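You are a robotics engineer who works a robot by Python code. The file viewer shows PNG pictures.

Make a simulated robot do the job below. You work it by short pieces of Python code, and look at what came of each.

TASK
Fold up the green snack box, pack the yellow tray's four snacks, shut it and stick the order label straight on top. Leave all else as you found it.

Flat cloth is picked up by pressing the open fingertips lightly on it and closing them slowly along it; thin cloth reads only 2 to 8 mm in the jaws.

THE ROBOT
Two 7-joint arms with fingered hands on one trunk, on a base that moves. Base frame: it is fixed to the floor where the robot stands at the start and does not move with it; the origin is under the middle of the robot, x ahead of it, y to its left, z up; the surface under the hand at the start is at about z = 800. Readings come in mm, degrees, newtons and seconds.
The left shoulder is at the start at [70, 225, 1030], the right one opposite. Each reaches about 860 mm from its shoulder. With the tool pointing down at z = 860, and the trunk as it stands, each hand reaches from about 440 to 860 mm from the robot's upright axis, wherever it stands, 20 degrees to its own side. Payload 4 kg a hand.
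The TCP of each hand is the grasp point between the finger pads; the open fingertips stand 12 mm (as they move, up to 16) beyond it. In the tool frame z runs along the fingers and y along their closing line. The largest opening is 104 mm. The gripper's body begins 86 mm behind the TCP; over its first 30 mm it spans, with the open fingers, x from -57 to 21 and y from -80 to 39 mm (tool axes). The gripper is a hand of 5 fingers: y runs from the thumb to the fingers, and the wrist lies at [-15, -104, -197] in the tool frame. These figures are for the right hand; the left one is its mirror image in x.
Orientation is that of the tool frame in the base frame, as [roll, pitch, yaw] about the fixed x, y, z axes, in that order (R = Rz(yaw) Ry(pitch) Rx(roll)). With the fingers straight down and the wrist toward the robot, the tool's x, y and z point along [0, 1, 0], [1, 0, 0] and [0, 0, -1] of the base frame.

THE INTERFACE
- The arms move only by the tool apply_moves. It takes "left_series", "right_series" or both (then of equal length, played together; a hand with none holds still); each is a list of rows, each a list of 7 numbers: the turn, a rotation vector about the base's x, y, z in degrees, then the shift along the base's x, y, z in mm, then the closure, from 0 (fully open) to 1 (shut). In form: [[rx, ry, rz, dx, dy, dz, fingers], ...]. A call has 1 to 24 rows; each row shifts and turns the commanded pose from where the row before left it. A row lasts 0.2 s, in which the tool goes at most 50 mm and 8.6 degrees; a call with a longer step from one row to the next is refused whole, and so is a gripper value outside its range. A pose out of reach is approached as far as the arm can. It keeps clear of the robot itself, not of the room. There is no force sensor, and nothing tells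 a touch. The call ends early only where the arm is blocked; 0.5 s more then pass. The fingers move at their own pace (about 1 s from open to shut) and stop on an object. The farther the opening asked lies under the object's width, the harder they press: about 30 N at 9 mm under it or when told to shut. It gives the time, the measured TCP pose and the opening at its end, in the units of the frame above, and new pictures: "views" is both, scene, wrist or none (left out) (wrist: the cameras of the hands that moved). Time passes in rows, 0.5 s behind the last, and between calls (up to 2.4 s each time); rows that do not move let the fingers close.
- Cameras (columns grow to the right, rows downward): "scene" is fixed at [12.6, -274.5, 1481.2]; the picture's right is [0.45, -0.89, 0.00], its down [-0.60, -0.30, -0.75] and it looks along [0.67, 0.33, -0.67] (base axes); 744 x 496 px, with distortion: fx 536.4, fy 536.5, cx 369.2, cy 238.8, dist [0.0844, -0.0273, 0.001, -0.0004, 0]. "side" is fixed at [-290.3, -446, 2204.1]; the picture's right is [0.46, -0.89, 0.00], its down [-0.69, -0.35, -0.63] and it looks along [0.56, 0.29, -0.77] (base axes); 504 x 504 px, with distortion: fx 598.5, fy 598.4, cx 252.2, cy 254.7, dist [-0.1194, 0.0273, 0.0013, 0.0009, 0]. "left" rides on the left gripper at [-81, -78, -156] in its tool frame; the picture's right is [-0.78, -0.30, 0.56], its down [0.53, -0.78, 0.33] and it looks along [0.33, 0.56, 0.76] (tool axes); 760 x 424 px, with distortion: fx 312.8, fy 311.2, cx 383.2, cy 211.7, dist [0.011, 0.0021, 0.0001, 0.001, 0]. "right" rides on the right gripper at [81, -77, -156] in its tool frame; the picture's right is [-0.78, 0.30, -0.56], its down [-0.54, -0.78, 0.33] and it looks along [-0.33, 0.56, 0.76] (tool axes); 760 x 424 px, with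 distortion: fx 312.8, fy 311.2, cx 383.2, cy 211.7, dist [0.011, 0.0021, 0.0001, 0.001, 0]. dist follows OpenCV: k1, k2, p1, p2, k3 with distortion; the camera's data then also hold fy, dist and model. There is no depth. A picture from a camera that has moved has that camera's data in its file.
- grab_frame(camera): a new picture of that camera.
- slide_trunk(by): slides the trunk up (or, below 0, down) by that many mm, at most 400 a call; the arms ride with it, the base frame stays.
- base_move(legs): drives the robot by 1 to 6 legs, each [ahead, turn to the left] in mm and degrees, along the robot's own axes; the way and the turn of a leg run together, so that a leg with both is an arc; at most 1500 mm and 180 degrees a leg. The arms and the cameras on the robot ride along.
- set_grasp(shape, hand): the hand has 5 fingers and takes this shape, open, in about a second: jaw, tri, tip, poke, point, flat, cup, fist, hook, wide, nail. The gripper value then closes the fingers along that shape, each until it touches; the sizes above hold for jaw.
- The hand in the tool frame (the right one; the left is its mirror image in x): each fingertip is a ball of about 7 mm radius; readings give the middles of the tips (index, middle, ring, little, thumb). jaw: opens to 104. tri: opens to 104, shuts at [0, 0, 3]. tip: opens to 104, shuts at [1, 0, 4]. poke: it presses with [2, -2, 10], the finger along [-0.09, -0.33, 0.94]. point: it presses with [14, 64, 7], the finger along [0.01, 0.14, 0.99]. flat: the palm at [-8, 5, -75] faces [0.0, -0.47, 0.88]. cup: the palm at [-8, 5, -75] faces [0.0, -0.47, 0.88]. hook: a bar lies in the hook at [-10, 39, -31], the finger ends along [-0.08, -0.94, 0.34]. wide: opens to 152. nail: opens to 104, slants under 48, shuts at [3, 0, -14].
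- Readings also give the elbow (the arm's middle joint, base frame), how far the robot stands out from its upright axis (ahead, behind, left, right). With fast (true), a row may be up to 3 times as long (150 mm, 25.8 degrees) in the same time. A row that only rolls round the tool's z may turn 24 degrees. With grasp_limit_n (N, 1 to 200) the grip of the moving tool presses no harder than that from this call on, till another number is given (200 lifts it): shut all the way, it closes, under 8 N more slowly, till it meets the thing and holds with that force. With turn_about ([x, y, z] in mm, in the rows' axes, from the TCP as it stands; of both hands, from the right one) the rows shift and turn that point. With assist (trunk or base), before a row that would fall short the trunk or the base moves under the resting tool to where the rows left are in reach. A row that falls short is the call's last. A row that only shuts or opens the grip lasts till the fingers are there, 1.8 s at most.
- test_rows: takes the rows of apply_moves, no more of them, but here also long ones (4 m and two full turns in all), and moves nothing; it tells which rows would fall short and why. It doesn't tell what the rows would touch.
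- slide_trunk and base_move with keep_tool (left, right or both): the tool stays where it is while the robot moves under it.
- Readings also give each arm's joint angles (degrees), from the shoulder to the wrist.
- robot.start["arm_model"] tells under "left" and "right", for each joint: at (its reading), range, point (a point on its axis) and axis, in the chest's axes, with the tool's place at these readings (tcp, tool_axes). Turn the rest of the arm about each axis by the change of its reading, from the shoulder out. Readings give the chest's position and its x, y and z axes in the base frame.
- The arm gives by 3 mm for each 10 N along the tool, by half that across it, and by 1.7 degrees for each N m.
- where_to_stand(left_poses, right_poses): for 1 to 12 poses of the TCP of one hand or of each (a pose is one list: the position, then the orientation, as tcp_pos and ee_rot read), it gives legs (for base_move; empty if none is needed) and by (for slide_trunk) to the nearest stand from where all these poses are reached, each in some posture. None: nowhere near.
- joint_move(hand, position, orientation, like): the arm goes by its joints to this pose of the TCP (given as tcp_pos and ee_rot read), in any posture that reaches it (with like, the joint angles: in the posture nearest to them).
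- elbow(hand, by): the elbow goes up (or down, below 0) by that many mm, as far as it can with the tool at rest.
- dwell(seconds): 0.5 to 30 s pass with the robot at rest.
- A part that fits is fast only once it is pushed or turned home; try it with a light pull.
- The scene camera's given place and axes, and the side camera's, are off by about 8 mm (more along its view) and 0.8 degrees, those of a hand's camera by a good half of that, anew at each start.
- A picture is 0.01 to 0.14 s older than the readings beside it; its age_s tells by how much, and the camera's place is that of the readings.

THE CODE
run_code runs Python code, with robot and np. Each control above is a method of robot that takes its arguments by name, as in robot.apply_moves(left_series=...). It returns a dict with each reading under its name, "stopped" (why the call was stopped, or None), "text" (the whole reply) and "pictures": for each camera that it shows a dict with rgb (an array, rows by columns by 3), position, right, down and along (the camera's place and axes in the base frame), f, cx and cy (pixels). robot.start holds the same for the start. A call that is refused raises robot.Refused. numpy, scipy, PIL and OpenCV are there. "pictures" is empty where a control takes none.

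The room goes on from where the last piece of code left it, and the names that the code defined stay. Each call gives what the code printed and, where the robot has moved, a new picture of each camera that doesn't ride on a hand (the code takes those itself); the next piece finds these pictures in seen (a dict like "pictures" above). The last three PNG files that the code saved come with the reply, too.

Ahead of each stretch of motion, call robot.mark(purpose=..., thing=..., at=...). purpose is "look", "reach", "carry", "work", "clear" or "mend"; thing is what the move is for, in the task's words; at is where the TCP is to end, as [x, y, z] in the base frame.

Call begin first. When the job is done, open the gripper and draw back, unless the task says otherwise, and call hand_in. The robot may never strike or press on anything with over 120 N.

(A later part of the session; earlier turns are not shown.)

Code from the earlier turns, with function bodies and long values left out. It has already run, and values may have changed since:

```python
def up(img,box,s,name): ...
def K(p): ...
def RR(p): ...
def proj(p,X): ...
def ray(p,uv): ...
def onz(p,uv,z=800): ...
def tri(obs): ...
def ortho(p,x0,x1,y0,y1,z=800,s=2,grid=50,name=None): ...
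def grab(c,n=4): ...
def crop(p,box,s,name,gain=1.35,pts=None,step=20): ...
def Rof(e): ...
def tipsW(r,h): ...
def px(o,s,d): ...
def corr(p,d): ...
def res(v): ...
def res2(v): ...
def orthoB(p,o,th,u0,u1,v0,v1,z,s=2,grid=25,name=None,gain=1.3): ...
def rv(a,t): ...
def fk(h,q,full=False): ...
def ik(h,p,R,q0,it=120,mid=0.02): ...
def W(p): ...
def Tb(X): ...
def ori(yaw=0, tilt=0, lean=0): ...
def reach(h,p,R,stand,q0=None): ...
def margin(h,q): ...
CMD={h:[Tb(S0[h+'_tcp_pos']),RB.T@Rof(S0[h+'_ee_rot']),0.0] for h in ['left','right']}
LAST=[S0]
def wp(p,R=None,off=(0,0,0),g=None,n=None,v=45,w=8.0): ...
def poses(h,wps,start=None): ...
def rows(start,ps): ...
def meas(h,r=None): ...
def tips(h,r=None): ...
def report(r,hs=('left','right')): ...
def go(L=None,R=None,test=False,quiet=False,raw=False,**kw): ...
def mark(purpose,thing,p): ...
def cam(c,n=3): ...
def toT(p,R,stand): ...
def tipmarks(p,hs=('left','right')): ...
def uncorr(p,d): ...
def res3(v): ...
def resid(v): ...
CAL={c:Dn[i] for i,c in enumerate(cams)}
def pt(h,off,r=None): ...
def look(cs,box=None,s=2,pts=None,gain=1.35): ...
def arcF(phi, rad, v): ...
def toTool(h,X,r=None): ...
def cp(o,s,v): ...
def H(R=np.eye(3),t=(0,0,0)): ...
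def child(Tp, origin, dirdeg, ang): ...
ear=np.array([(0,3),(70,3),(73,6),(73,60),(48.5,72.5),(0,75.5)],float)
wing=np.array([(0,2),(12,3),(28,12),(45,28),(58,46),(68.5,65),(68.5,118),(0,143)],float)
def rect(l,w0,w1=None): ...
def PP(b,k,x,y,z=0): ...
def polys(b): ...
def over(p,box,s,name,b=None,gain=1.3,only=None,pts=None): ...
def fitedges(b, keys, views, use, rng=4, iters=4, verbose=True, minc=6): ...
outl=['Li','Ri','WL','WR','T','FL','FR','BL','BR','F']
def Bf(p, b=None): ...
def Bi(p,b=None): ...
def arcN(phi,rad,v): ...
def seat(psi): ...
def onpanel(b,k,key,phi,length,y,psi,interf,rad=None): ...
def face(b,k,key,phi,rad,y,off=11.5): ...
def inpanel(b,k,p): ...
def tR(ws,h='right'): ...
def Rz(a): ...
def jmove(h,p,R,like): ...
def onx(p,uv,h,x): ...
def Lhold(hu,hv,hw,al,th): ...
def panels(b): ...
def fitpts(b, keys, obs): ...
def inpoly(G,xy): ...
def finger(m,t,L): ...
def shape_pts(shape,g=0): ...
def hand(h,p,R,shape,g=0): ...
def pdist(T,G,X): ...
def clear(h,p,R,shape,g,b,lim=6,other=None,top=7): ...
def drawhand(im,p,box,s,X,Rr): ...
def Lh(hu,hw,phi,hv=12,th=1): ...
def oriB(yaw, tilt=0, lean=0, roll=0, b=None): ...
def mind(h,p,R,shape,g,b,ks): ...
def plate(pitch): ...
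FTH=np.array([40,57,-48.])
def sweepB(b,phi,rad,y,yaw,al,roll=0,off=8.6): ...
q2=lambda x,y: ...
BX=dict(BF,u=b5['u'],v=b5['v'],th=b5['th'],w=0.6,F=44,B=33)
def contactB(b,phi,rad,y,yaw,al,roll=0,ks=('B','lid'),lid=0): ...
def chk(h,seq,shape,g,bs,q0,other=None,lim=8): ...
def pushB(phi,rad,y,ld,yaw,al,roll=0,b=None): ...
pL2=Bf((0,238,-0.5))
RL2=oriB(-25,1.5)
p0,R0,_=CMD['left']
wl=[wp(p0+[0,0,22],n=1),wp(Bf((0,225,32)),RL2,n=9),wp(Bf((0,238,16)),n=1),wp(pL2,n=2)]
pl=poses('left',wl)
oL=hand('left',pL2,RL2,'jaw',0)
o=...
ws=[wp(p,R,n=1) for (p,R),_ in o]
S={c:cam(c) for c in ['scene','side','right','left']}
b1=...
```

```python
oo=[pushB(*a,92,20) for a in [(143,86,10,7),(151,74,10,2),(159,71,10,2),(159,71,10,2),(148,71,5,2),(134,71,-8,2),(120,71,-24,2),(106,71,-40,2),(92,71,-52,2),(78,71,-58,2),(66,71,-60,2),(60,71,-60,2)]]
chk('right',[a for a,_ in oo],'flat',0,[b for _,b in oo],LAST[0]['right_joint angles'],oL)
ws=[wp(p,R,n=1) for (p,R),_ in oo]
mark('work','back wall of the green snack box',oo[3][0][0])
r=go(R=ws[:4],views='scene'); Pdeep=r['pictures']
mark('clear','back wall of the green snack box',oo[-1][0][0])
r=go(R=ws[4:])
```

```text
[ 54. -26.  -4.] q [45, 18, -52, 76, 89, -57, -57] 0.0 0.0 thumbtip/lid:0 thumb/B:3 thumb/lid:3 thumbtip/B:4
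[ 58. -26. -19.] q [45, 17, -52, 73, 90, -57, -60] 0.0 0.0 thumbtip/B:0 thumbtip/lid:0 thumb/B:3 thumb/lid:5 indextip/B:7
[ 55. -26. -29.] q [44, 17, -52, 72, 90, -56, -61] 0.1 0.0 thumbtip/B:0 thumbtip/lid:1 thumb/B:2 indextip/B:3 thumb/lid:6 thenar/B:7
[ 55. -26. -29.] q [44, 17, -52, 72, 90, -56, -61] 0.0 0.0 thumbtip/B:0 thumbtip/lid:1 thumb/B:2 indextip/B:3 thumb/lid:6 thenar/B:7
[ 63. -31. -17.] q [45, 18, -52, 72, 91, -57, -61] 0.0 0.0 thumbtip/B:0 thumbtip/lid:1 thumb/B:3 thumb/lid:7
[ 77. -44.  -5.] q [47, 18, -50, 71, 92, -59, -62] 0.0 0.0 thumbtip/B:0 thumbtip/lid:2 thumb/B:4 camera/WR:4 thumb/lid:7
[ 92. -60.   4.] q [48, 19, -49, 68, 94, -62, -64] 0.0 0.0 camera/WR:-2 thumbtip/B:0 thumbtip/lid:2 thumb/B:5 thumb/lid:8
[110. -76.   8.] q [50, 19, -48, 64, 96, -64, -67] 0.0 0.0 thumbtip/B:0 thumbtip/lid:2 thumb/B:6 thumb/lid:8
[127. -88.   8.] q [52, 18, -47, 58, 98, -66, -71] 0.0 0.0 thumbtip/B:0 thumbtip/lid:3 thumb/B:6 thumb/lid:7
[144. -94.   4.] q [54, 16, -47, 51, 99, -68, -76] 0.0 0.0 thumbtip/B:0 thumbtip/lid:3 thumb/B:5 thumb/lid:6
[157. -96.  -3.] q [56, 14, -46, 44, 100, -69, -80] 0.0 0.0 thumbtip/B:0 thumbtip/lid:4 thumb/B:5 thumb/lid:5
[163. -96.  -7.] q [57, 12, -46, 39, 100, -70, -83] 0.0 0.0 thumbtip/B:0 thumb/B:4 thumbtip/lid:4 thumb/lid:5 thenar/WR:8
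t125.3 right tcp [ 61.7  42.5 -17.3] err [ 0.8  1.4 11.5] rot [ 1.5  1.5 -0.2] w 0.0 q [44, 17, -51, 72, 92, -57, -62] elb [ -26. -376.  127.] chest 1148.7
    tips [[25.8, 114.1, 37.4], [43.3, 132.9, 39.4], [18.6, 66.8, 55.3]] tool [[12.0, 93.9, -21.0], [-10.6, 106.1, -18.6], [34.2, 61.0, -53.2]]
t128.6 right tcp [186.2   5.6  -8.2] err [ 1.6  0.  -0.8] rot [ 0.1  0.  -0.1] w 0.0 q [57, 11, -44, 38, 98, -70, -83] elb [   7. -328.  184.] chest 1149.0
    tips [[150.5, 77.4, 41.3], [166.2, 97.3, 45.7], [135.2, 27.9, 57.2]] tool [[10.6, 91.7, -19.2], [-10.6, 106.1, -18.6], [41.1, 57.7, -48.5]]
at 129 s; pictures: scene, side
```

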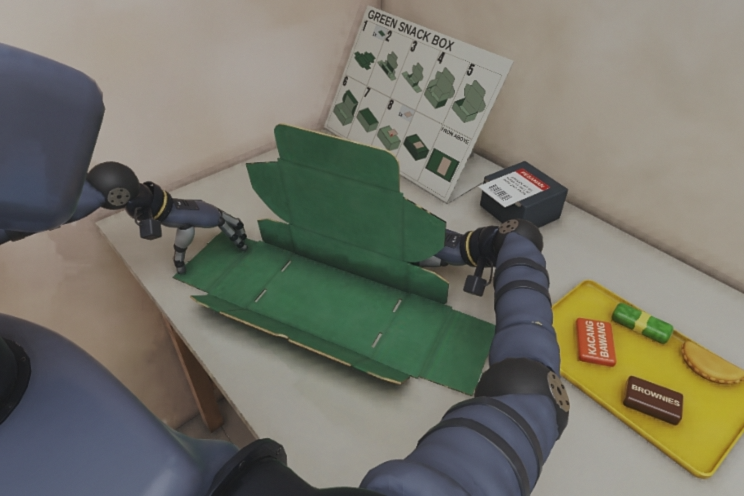

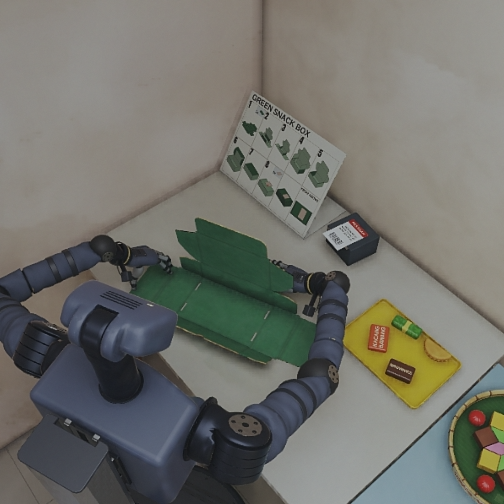

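```python
S={c:cam(c) for c in ['scene','side','left']}
for th0,u0,v0,B0,l0 in ((25,30,55,75,8),(27,38,58,80,5),(24,30,55,70,8)):
    b1=fitedges(dict(BX,th=th0,u=u0,v=v0,B=B0,lid=l0),['u','v','th','B','lid','F'],[S['scene'],S['side']],outl,rng=8,iters=6)
b1=fitedges(b1,['u','v','th','B','lid','F'],[S['scene'],S['side']],outl,rng=3)
over(S['scene'],(130,100,540,440),3,'v0.png',b1)
pd_=corr(Pdeep['scene'],CAL['scene'])
over(pd_,(130,170,540,440),3,'v1.png',None)
report(LAST[0])
```

```text
{'u': 33.5, 'v': 56.3, 'th': 23.3, 'B': 95.4, 'lid': -22.4, 'F': 44.3} n 540 med 0.52
{'u': 33.4, 'v': 56.5, 'th': 23.3, 'B': 95.4, 'lid': -22.3, 'F': 44.3} n 533 med 0.52
{'u': 33.4, 'v': 56.4, 'th': 23.3, 'B': 95.4, 'lid': -22.4, 'F': 44.3} n 531 med 0.53
{'u': 33.6, 'v': 56.1, 'th': 23.3, 'B': 95.4, 'lid': -22.5, 'F': 44.4} n 400 med 0.27
t128.6 left tcp [-67.3 274.2  12.2] err [ 1.6 -3.1 12.7] rot [-0.1 -0.3  0.6] w 93.7 q [29, 64, -40, 105, 67, -50, -1] elb [-486.  322.  223.] chest 1149.0
    tips [[-11.0, 261.2, 11.3], [-7.7, 277.8, 10.4], [-123.0, 282.9, 9.3]] tool [[-5.6, 57.5, 2.7], [11.3, 58.6, 3.6], [1.3, -56.4, 1.1]]
t128.6 right tcp [186.2   5.6  -8.2] err [ 1.6  0.  -0.8] rot [ 0.1  0.  -0.1] w 0.0 q [57, 11, -44, 38, 98, -70, -83] elb [   7. -328.  184.] chest 1149.0
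    tips [[150.5, 77.4, 41.3], [166.2, 97.3, 45.7], [135.2, 27.9, 57.2]] tool [[10.6, 91.7, -19.2], [-10.6, 106.1, -18.6], [41.1, 57.7, -48.5]]
at 134 s; pictures: v0.png, v1.png
```

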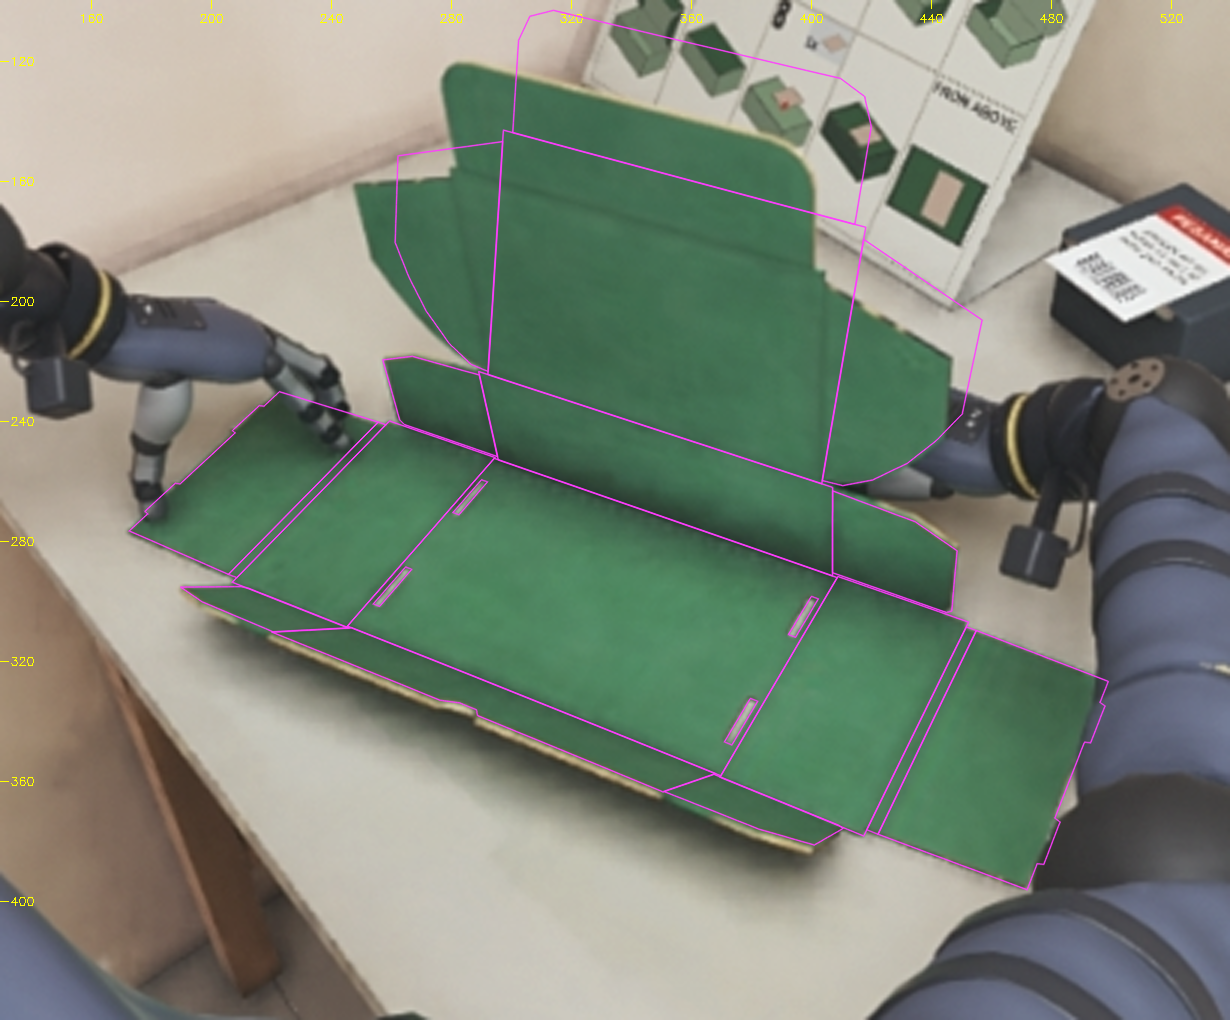

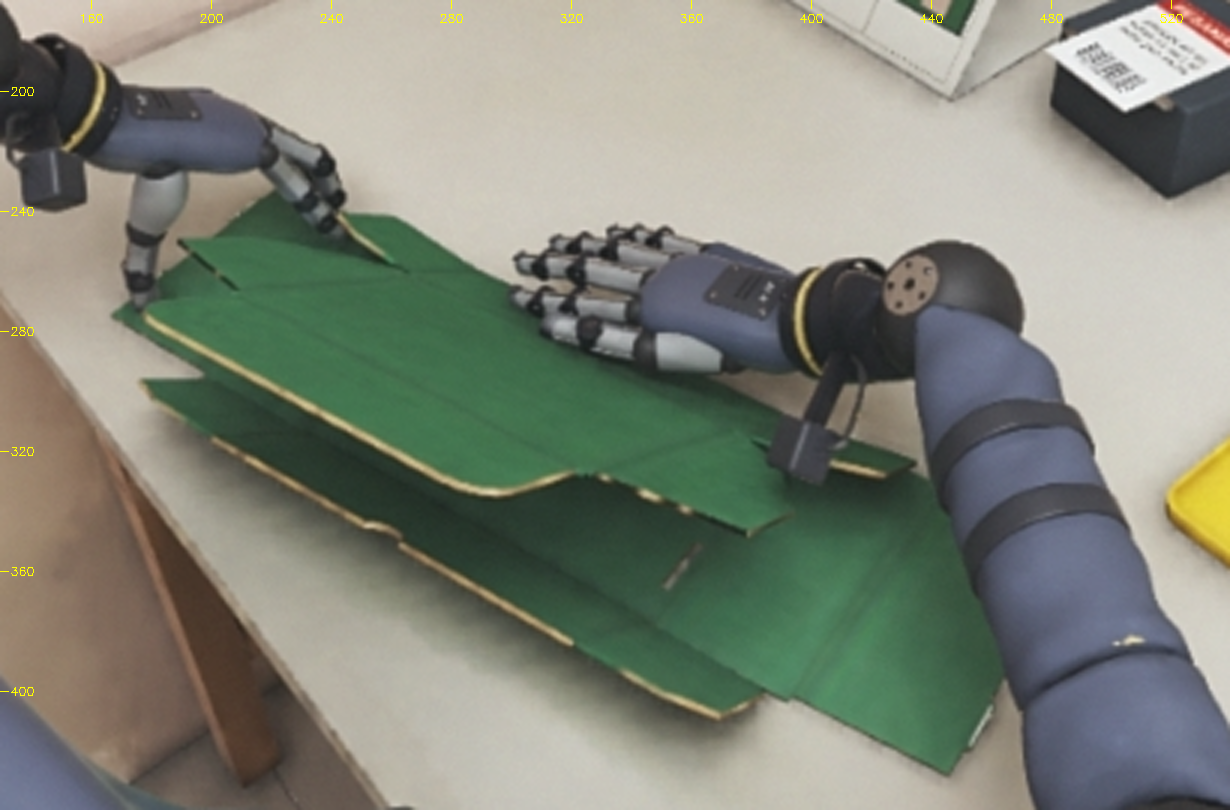

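```python
S['right']=cam('right')
for B0,l0 in ((92,0),(95,-5),(88,5)):
    b2=fitedges(dict(b1,B=B0,lid=l0),['u','v','th','B','lid','F'],[S['scene'],S['side']],outl,rng=5,iters=6)
over(S['scene'],(230,100,560,340),4,'v0.png',b2)
over(S['right'],(0,0,760,424),2,'v1.png',b2,gain=1.2)
over(S['side'],(160,200,360,380),6,'v2.png',b2)
pr,Rr_=meas('right'); print('R',clear('right',pr,Rr_,'flat',0,b2,lim=25))
print([inpanel(b2,'B',t).round(1) for t in tips('right')])
```

```text
{'u': 33.6, 'v': 56.0, 'th': 23.3, 'B': 94.0, 'lid': 0.8, 'F': 44.4} n 613 med 0.27
{'u': 33.6, 'v': 56.0, 'th': 23.3, 'B': 94.0, 'lid': 0.7, 'F': 44.4} n 614 med 0.27
{'u': 33.5, 'v': 56.0, 'th': 23.3, 'B': 94.0, 'lid': 0.8, 'F': 44.4} n 612 med 0.27
R thumbtip/B:-1 thumb/B:2 thenar/BR:6 thenar/B:7 thumb/BR:7 thumb/lid:15 thenar/WR:15
[array([ 37.2, -26.5, -41.7]), array([ 40. , -14.5, -64.1]), array([ 41.2, -26.1, -85.6]), array([  42.6,  -52.8, -106.3]), array([ 55.3, -66. ,  -9.2])]
at 137 s; pictures: v0.png, v1.png, v2.png
```

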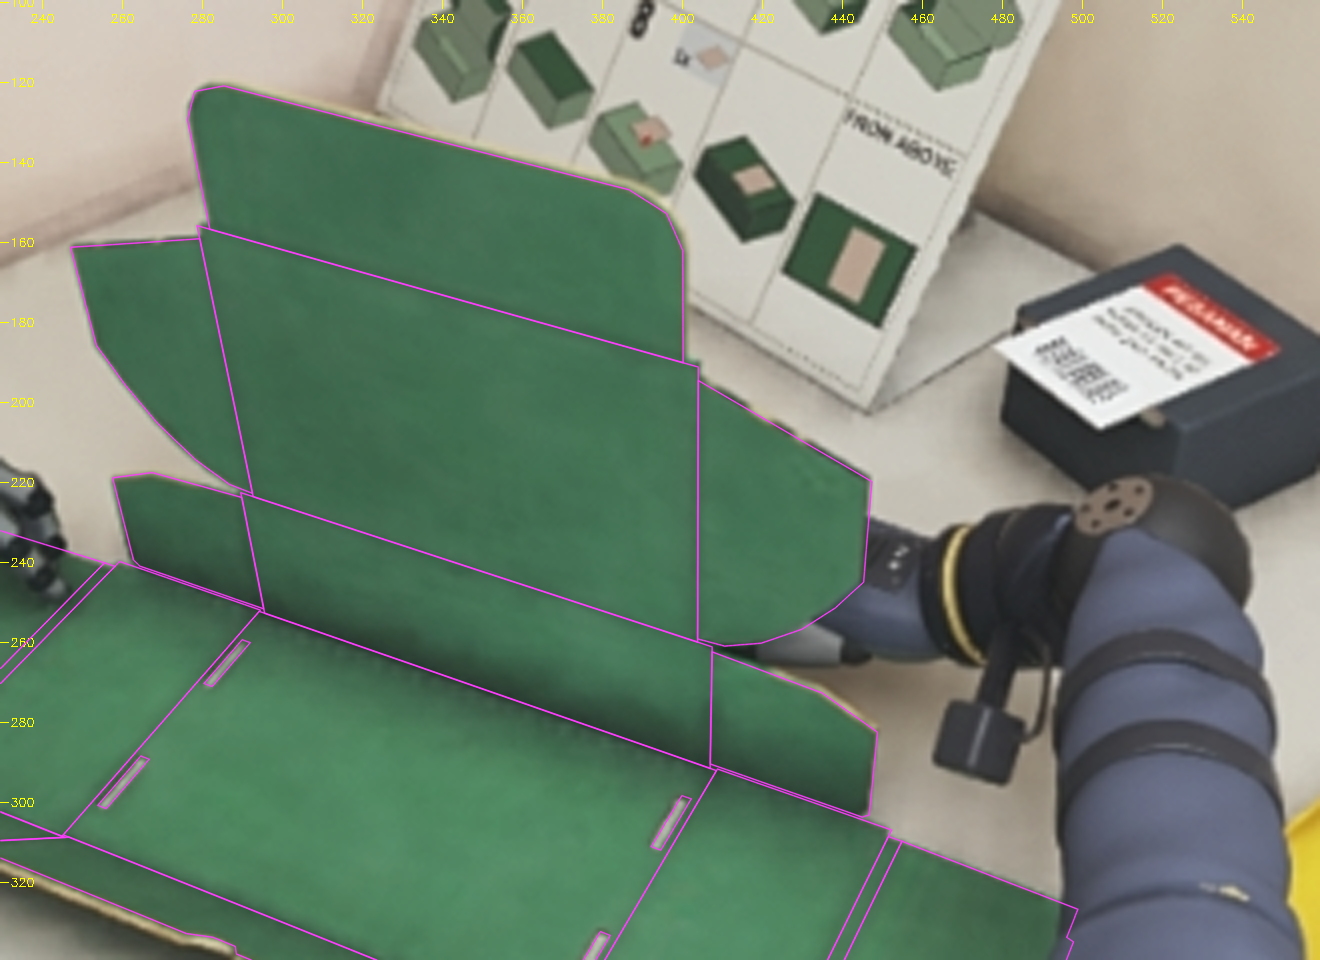

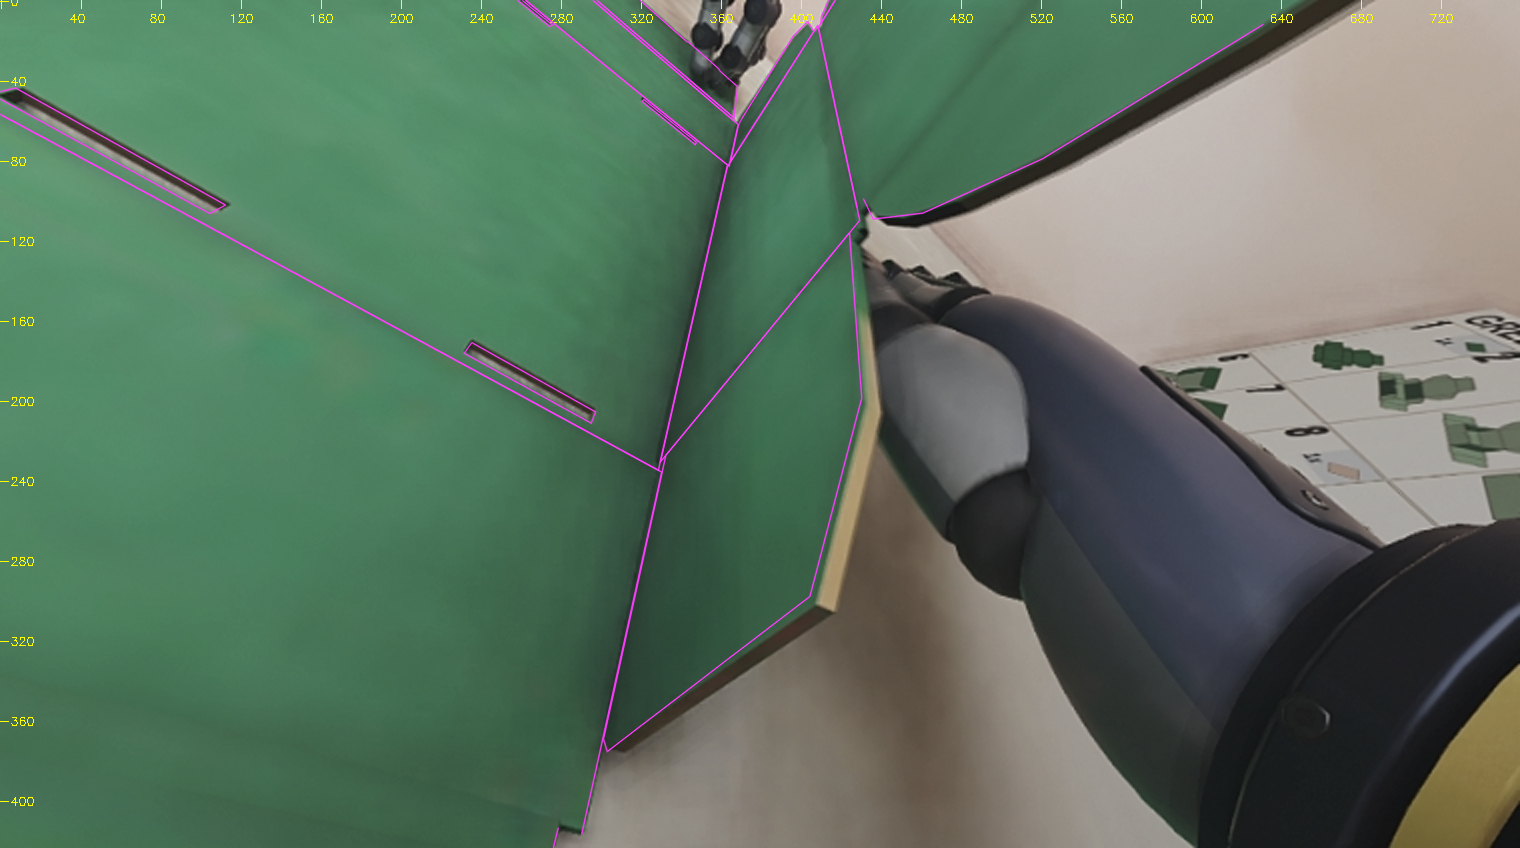

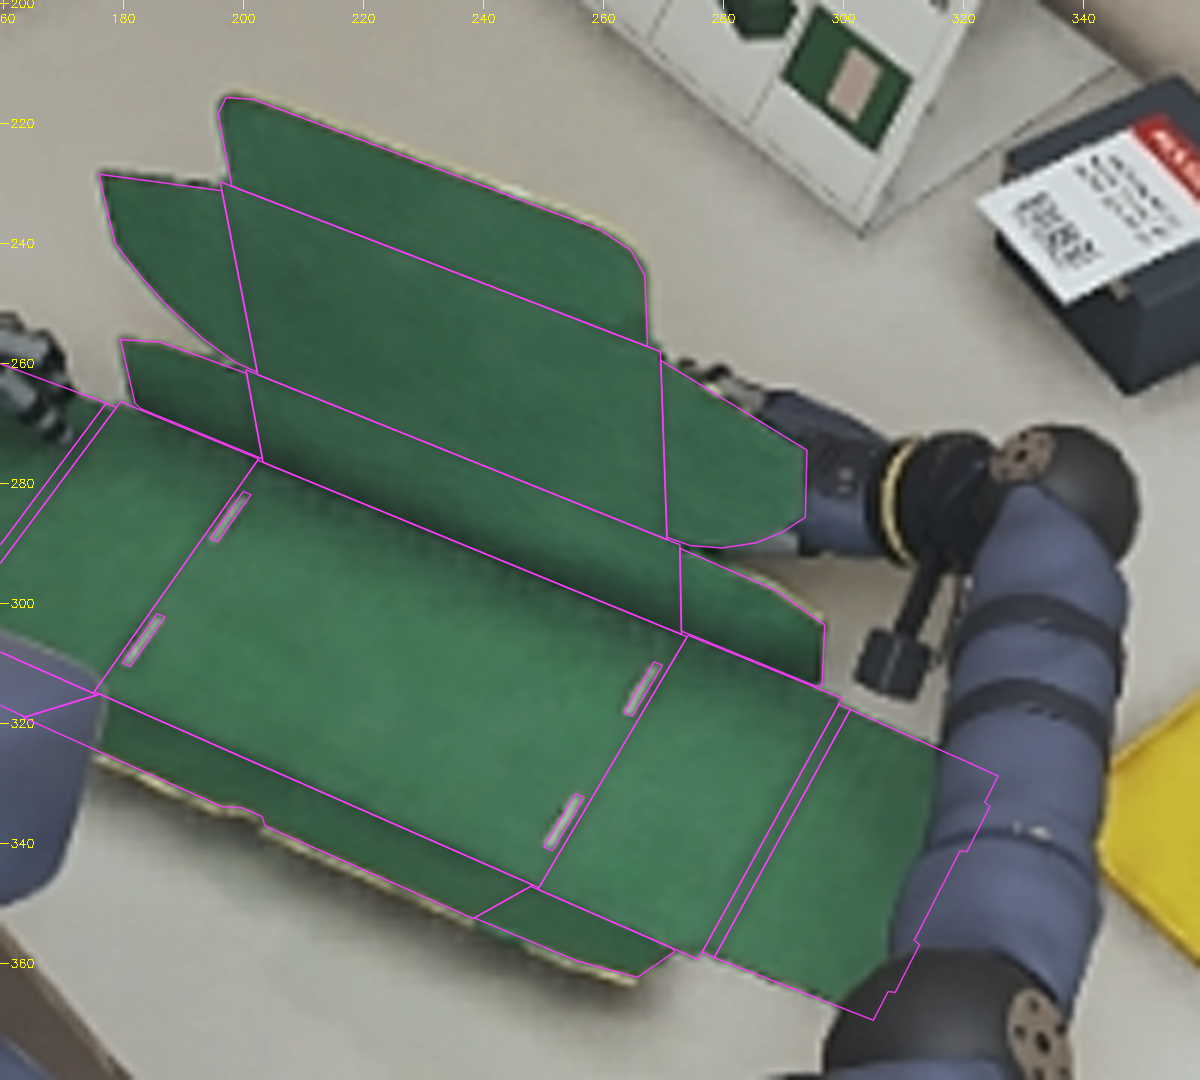

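```python
BX.update(u=33.6,v=56.0,th=23.3,F=44.4,B=94,lid=1)
p0,R0,_=CMD['right']; q0=Bi(p0); print(q0)
ws=[wp(Bf(q0+[10,-8,0]),n=1),wp(Bf(q0+[20,-22,0]),n=1),wp(Bf(q0+[30,-50,0]),n=1),wp(Bf(q0+[34,-130,8]),n=2),wp(Bf(q0+[20,-205,30]),n=2)]
pp=poses('right',ws)
chk('right',[(p,R) for p,R,g in pp],'flat',0,[dict(BX,B=x) for x in (84,74,66,66,66,66,66)],LAST[0]['right_joint angles'])
tR(ws); print(pp[-1][0]); print(ear,wing)
```

```text
[ 118.66637828 -106.05870941   -7.3625903 ]
[ 129. -114.   -7.] q [59, 10, -44, 33, 99, -72, -86] 0.0 0.0 thumbtip/B:-3 thumb/B:1 thenar/BR:4 thumb/BR:4 thenar/B:8
[ 139. -128.   -7.] q [62, 8, -43, 24, 100, -74, -91] 0.1 0.0 thumbtip/B:-3 thumb/B:0 thumb/BR:1 thumbtip/BR:2 thenar/BR:2
[ 149. -156.   -7.] q [70, 4, -42, 2, 102, -78, -104] 3.3 0.2 thumbtip/B:-2 thumbtip/BR:-2 thumb/BR:0 thenar/BR:2
[ 151. -196.   -3.] q [71, 7, -43, 2, 103, -81, -105] 8.3 0.3 thumbtip/BR:-2 thumb/BR:2
[ 153. -236.    1.] q [71, 10, -44, 2, 104, -84, -107] 13.9 0.4 
[ 146. -274.   12.] q [72, 14, -43, 2, 103, -88, -108] 11.5 0.4 
[ 139. -311.   23.] q [73, 17, -42, 2, 102, -91, -109] 11.5 0.4 
right hand would fall short: row 3, 5 (row 3: joint 4 at its end (1 is at the shoulder); short by 11.0 mm and 0.0 degrees; the last pose is in reach with the trunk moved by -50.0 mm; with assist the robot looks for a place from which the rows are in reach)
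[ 283.99550689 -174.84188376   22.6374097 ]
[[ 0.   3. ]
 [70.   3. ]
 [73.   6. ]
 [73.  60. ]
 [48.5 72.5]
 [ 0.  75.5]] [[  0.    2. ]
 [ 12.    3. ]
 [ 28.   12. ]
 [ 45.   28. ]
 [ 58.   46. ]
 [ 68.5  65. ]
 [ 68.5 118. ]
 [  0.  143. ]]
at 140 s; pictures: scene, side
```

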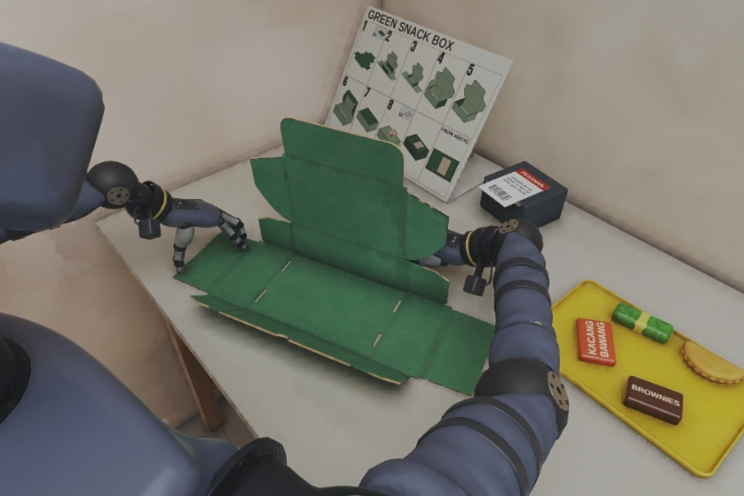

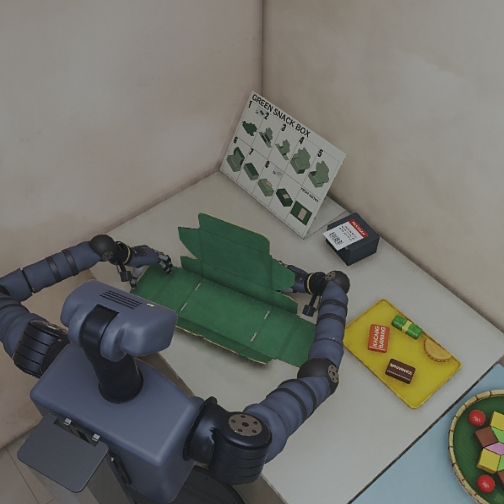

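```python
bb=dict(BX)
for i in range(4):
    S={c:cam(c,1) for c in ['scene','side']}
    bb=fitedges(dict(bb,lid=-4),['u','v','th','B','lid','F','T'],[S['scene'],S['side']],outl,rng=6,iters=6)
over(S['scene'],(230,100,560,340),4,'v0.png',bb)
r=robot.grab_frame(camera='right'); print({k:v for k,v in r.items() if k not in('pictures','text')})
```

```text
{'u': 33.4, 'v': 56.0, 'th': 23.2, 'B': 94.1, 'lid': -0.2, 'F': 44.3, 'T': 1.6} n 623 med 0.46
{'u': 33.1, 'v': 56.3, 'th': 23.2, 'B': 95.7, 'lid': -4.5, 'F': 44.3, 'T': 3.5} n 581 med 0.5
{'u': 33.0, 'v': 56.1, 'th': 23.1, 'B': 93.3, 'lid': -0.4, 'F': 44.3, 'T': 1.7} n 627 med 0.46
{'u': 33.0, 'v': 56.1, 'th': 23.1, 'B': 93.6, 'lid': -0.9, 'F': 44.3, 'T': 2.5} n 632 med 0.49
{'stopped': None, 'taken': ''}
at 151 s; pictures: v0.png
```

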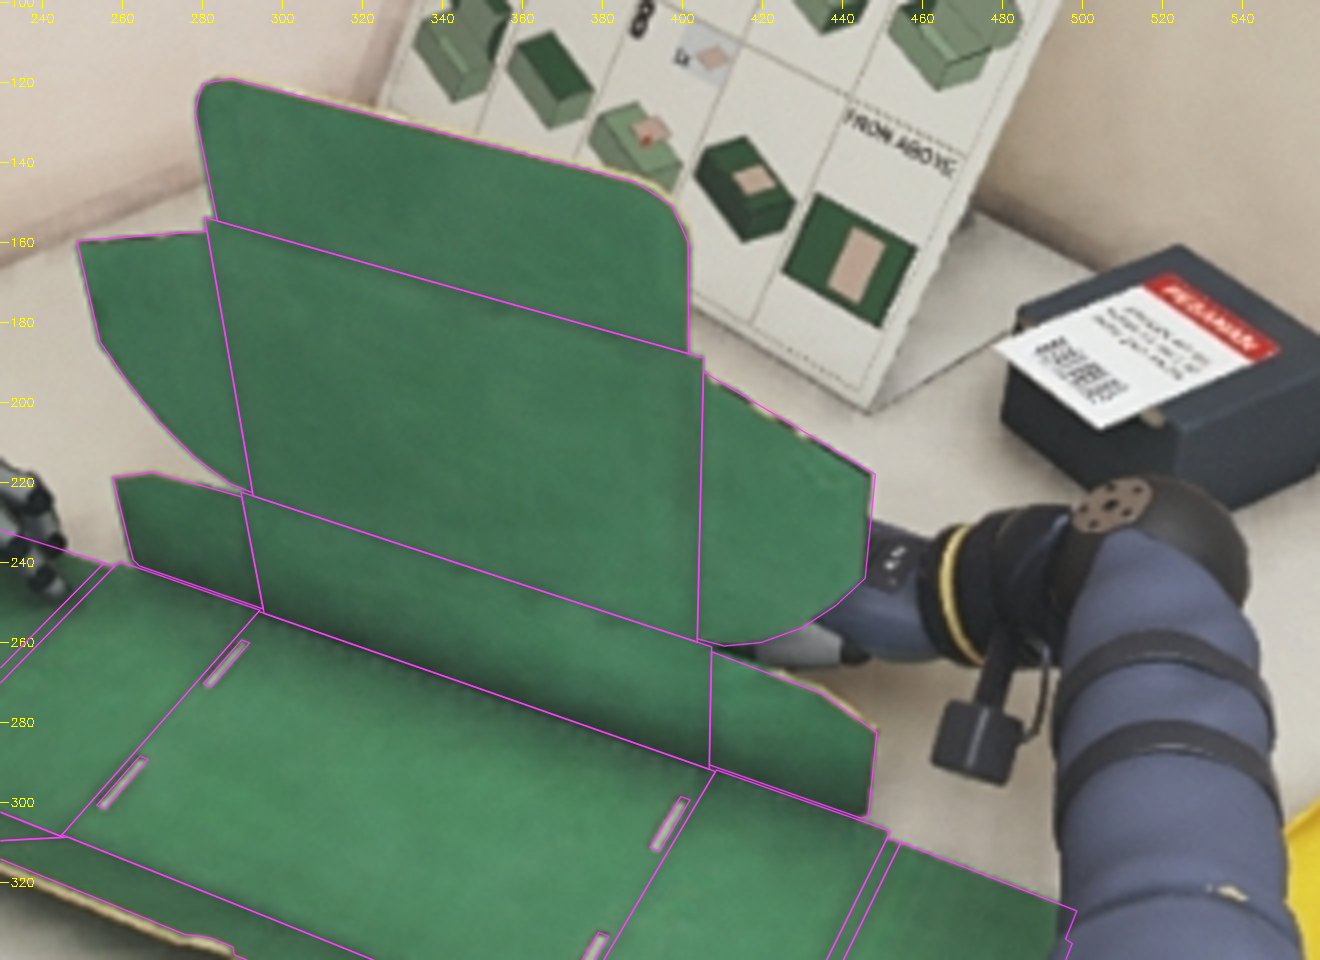

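```python
BX.update(u=33.0,v=56.1,th=23.1)
p0,R0,_=CMD['right']; q0=Bi(p0); th0=Bi(p0+R0@FTH); print(th0)
ws=[wp(Bf(th0+[10,-8,-1]),oriB(84.5,20),off=FTH,n=1),wp(Bf(th0+[19,-18,-3]),oriB(83,20),off=FTH,n=1),wp(Bf(th0+[26,-30,-6]),oriB(81.5,20),off=FTH,n=1)]
pp=poses('right',ws)
chk('right',[(p,R) for p,R,g in pp],'flat',0,[dict(BX,B=x) for x in (84,76,70)],LAST[0]['right_joint angles'])
tR(ws)
```

```text
[ 82.37641977 -65.99593945  57.23780367]
[ 129. -115.   -8.] q [58, 11, -44, 36, 99, -70, -84] 0.0 0.0 thumbtip/B:-2 thumb/B:1 thenar/BR:4 thumb/BR:4 thenar/B:8
[ 137. -126.  -10.] q [59, 11, -43, 33, 99, -70, -85] 0.0 0.0 thumbtip/B:-1 thumb/B:2 thumb/BR:2 thenar/BR:3 thumbtip/BR:5
[ 142. -139.  -13.] q [59, 12, -43, 31, 99, -70, -87] 0.0 0.0 thumbtip/B:1 thenar/BR:2 thumb/BR:2 thumb/B:3 thumbtip/BR:3
every row is in reach
at 154 s; pictures: scene, side
```

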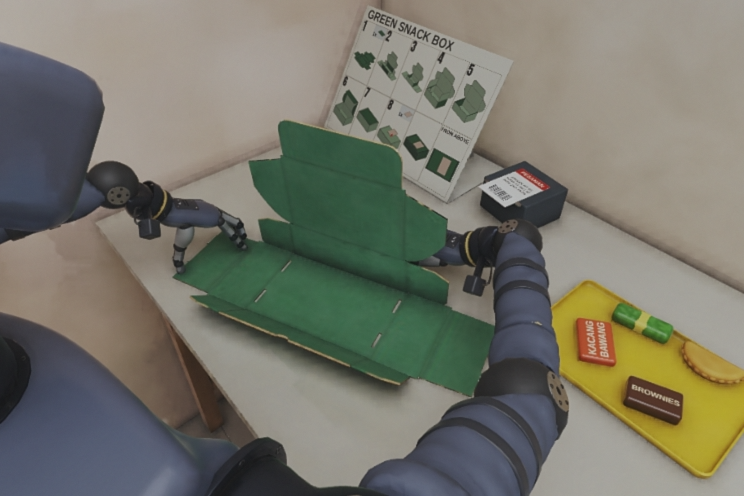

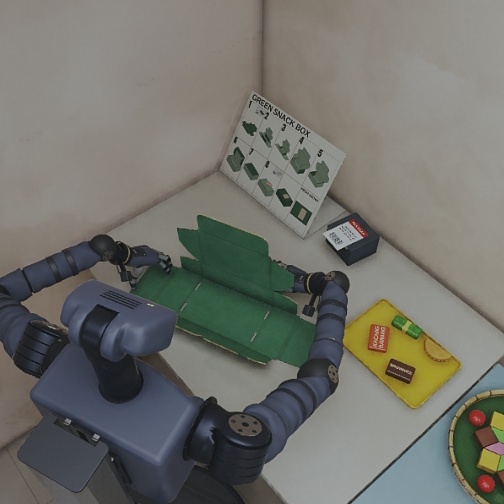

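```python
mark('clear','back wall of the green snack box',pp[-1][0])
r=go(R=ws)
S={c:cam(c) for c in ['scene','side','right']}
for B0 in (68,76,84):
    bb=fitedges(dict(BX,B=B0,lid=1),['u','v','th','B','lid','F'],[S['scene'],S['side']],outl,rng=7,iters=6)
    if B0==68 or True: over(S['scene'],(200,90,560,400),3,f'v{(B0-68)//8}.png',bb)
pr,Rr_=meas('right'); print('R',clear('right',pr,Rr_,'flat',0,bb,lim=25))
```

```text
t155.4 right tcp [218.  -15.3 -12.9] err [-0.4  0.2  0.5] rot [0.3 0.1 0.1] w 0.0 q [59, 11, -42, 30, 99, -70, -88] elb [  11. -320.  195.] chest 1149.0
    tips [[185.5, 58.9, 38.6], [204.7, 77.4, 41.4], [169.7, 10.5, 51.3]] tool [[12.6, 92.9, -20.5], [-10.6, 106.1, -18.6], [40.1, 57.2, -47.3]]
{'u': 32.8, 'v': 56.2, 'th': 23.2, 'B': 79.8, 'lid': -23.3, 'F': 44.3} n 535 med 0.57
{'u': 32.5, 'v': 55.9, 'th': 23.1, 'B': 77.9, 'lid': 0.8, 'F': 44.5} n 663 med 0.48
{'u': 32.5, 'v': 56.0, 'th': 23.1, 'B': 77.8, 'lid': 1.0, 'F': 44.6} n 663 med 0.47
R thumbtip/B:9 thumb/B:10 thumb/BR:10 thumbtip/BR:11 thenar/BR:11 thumbtip/lid:20 thumb/lid:21
at 160 s; pictures: scene, side, v0.png, v1.png, v2.png
```

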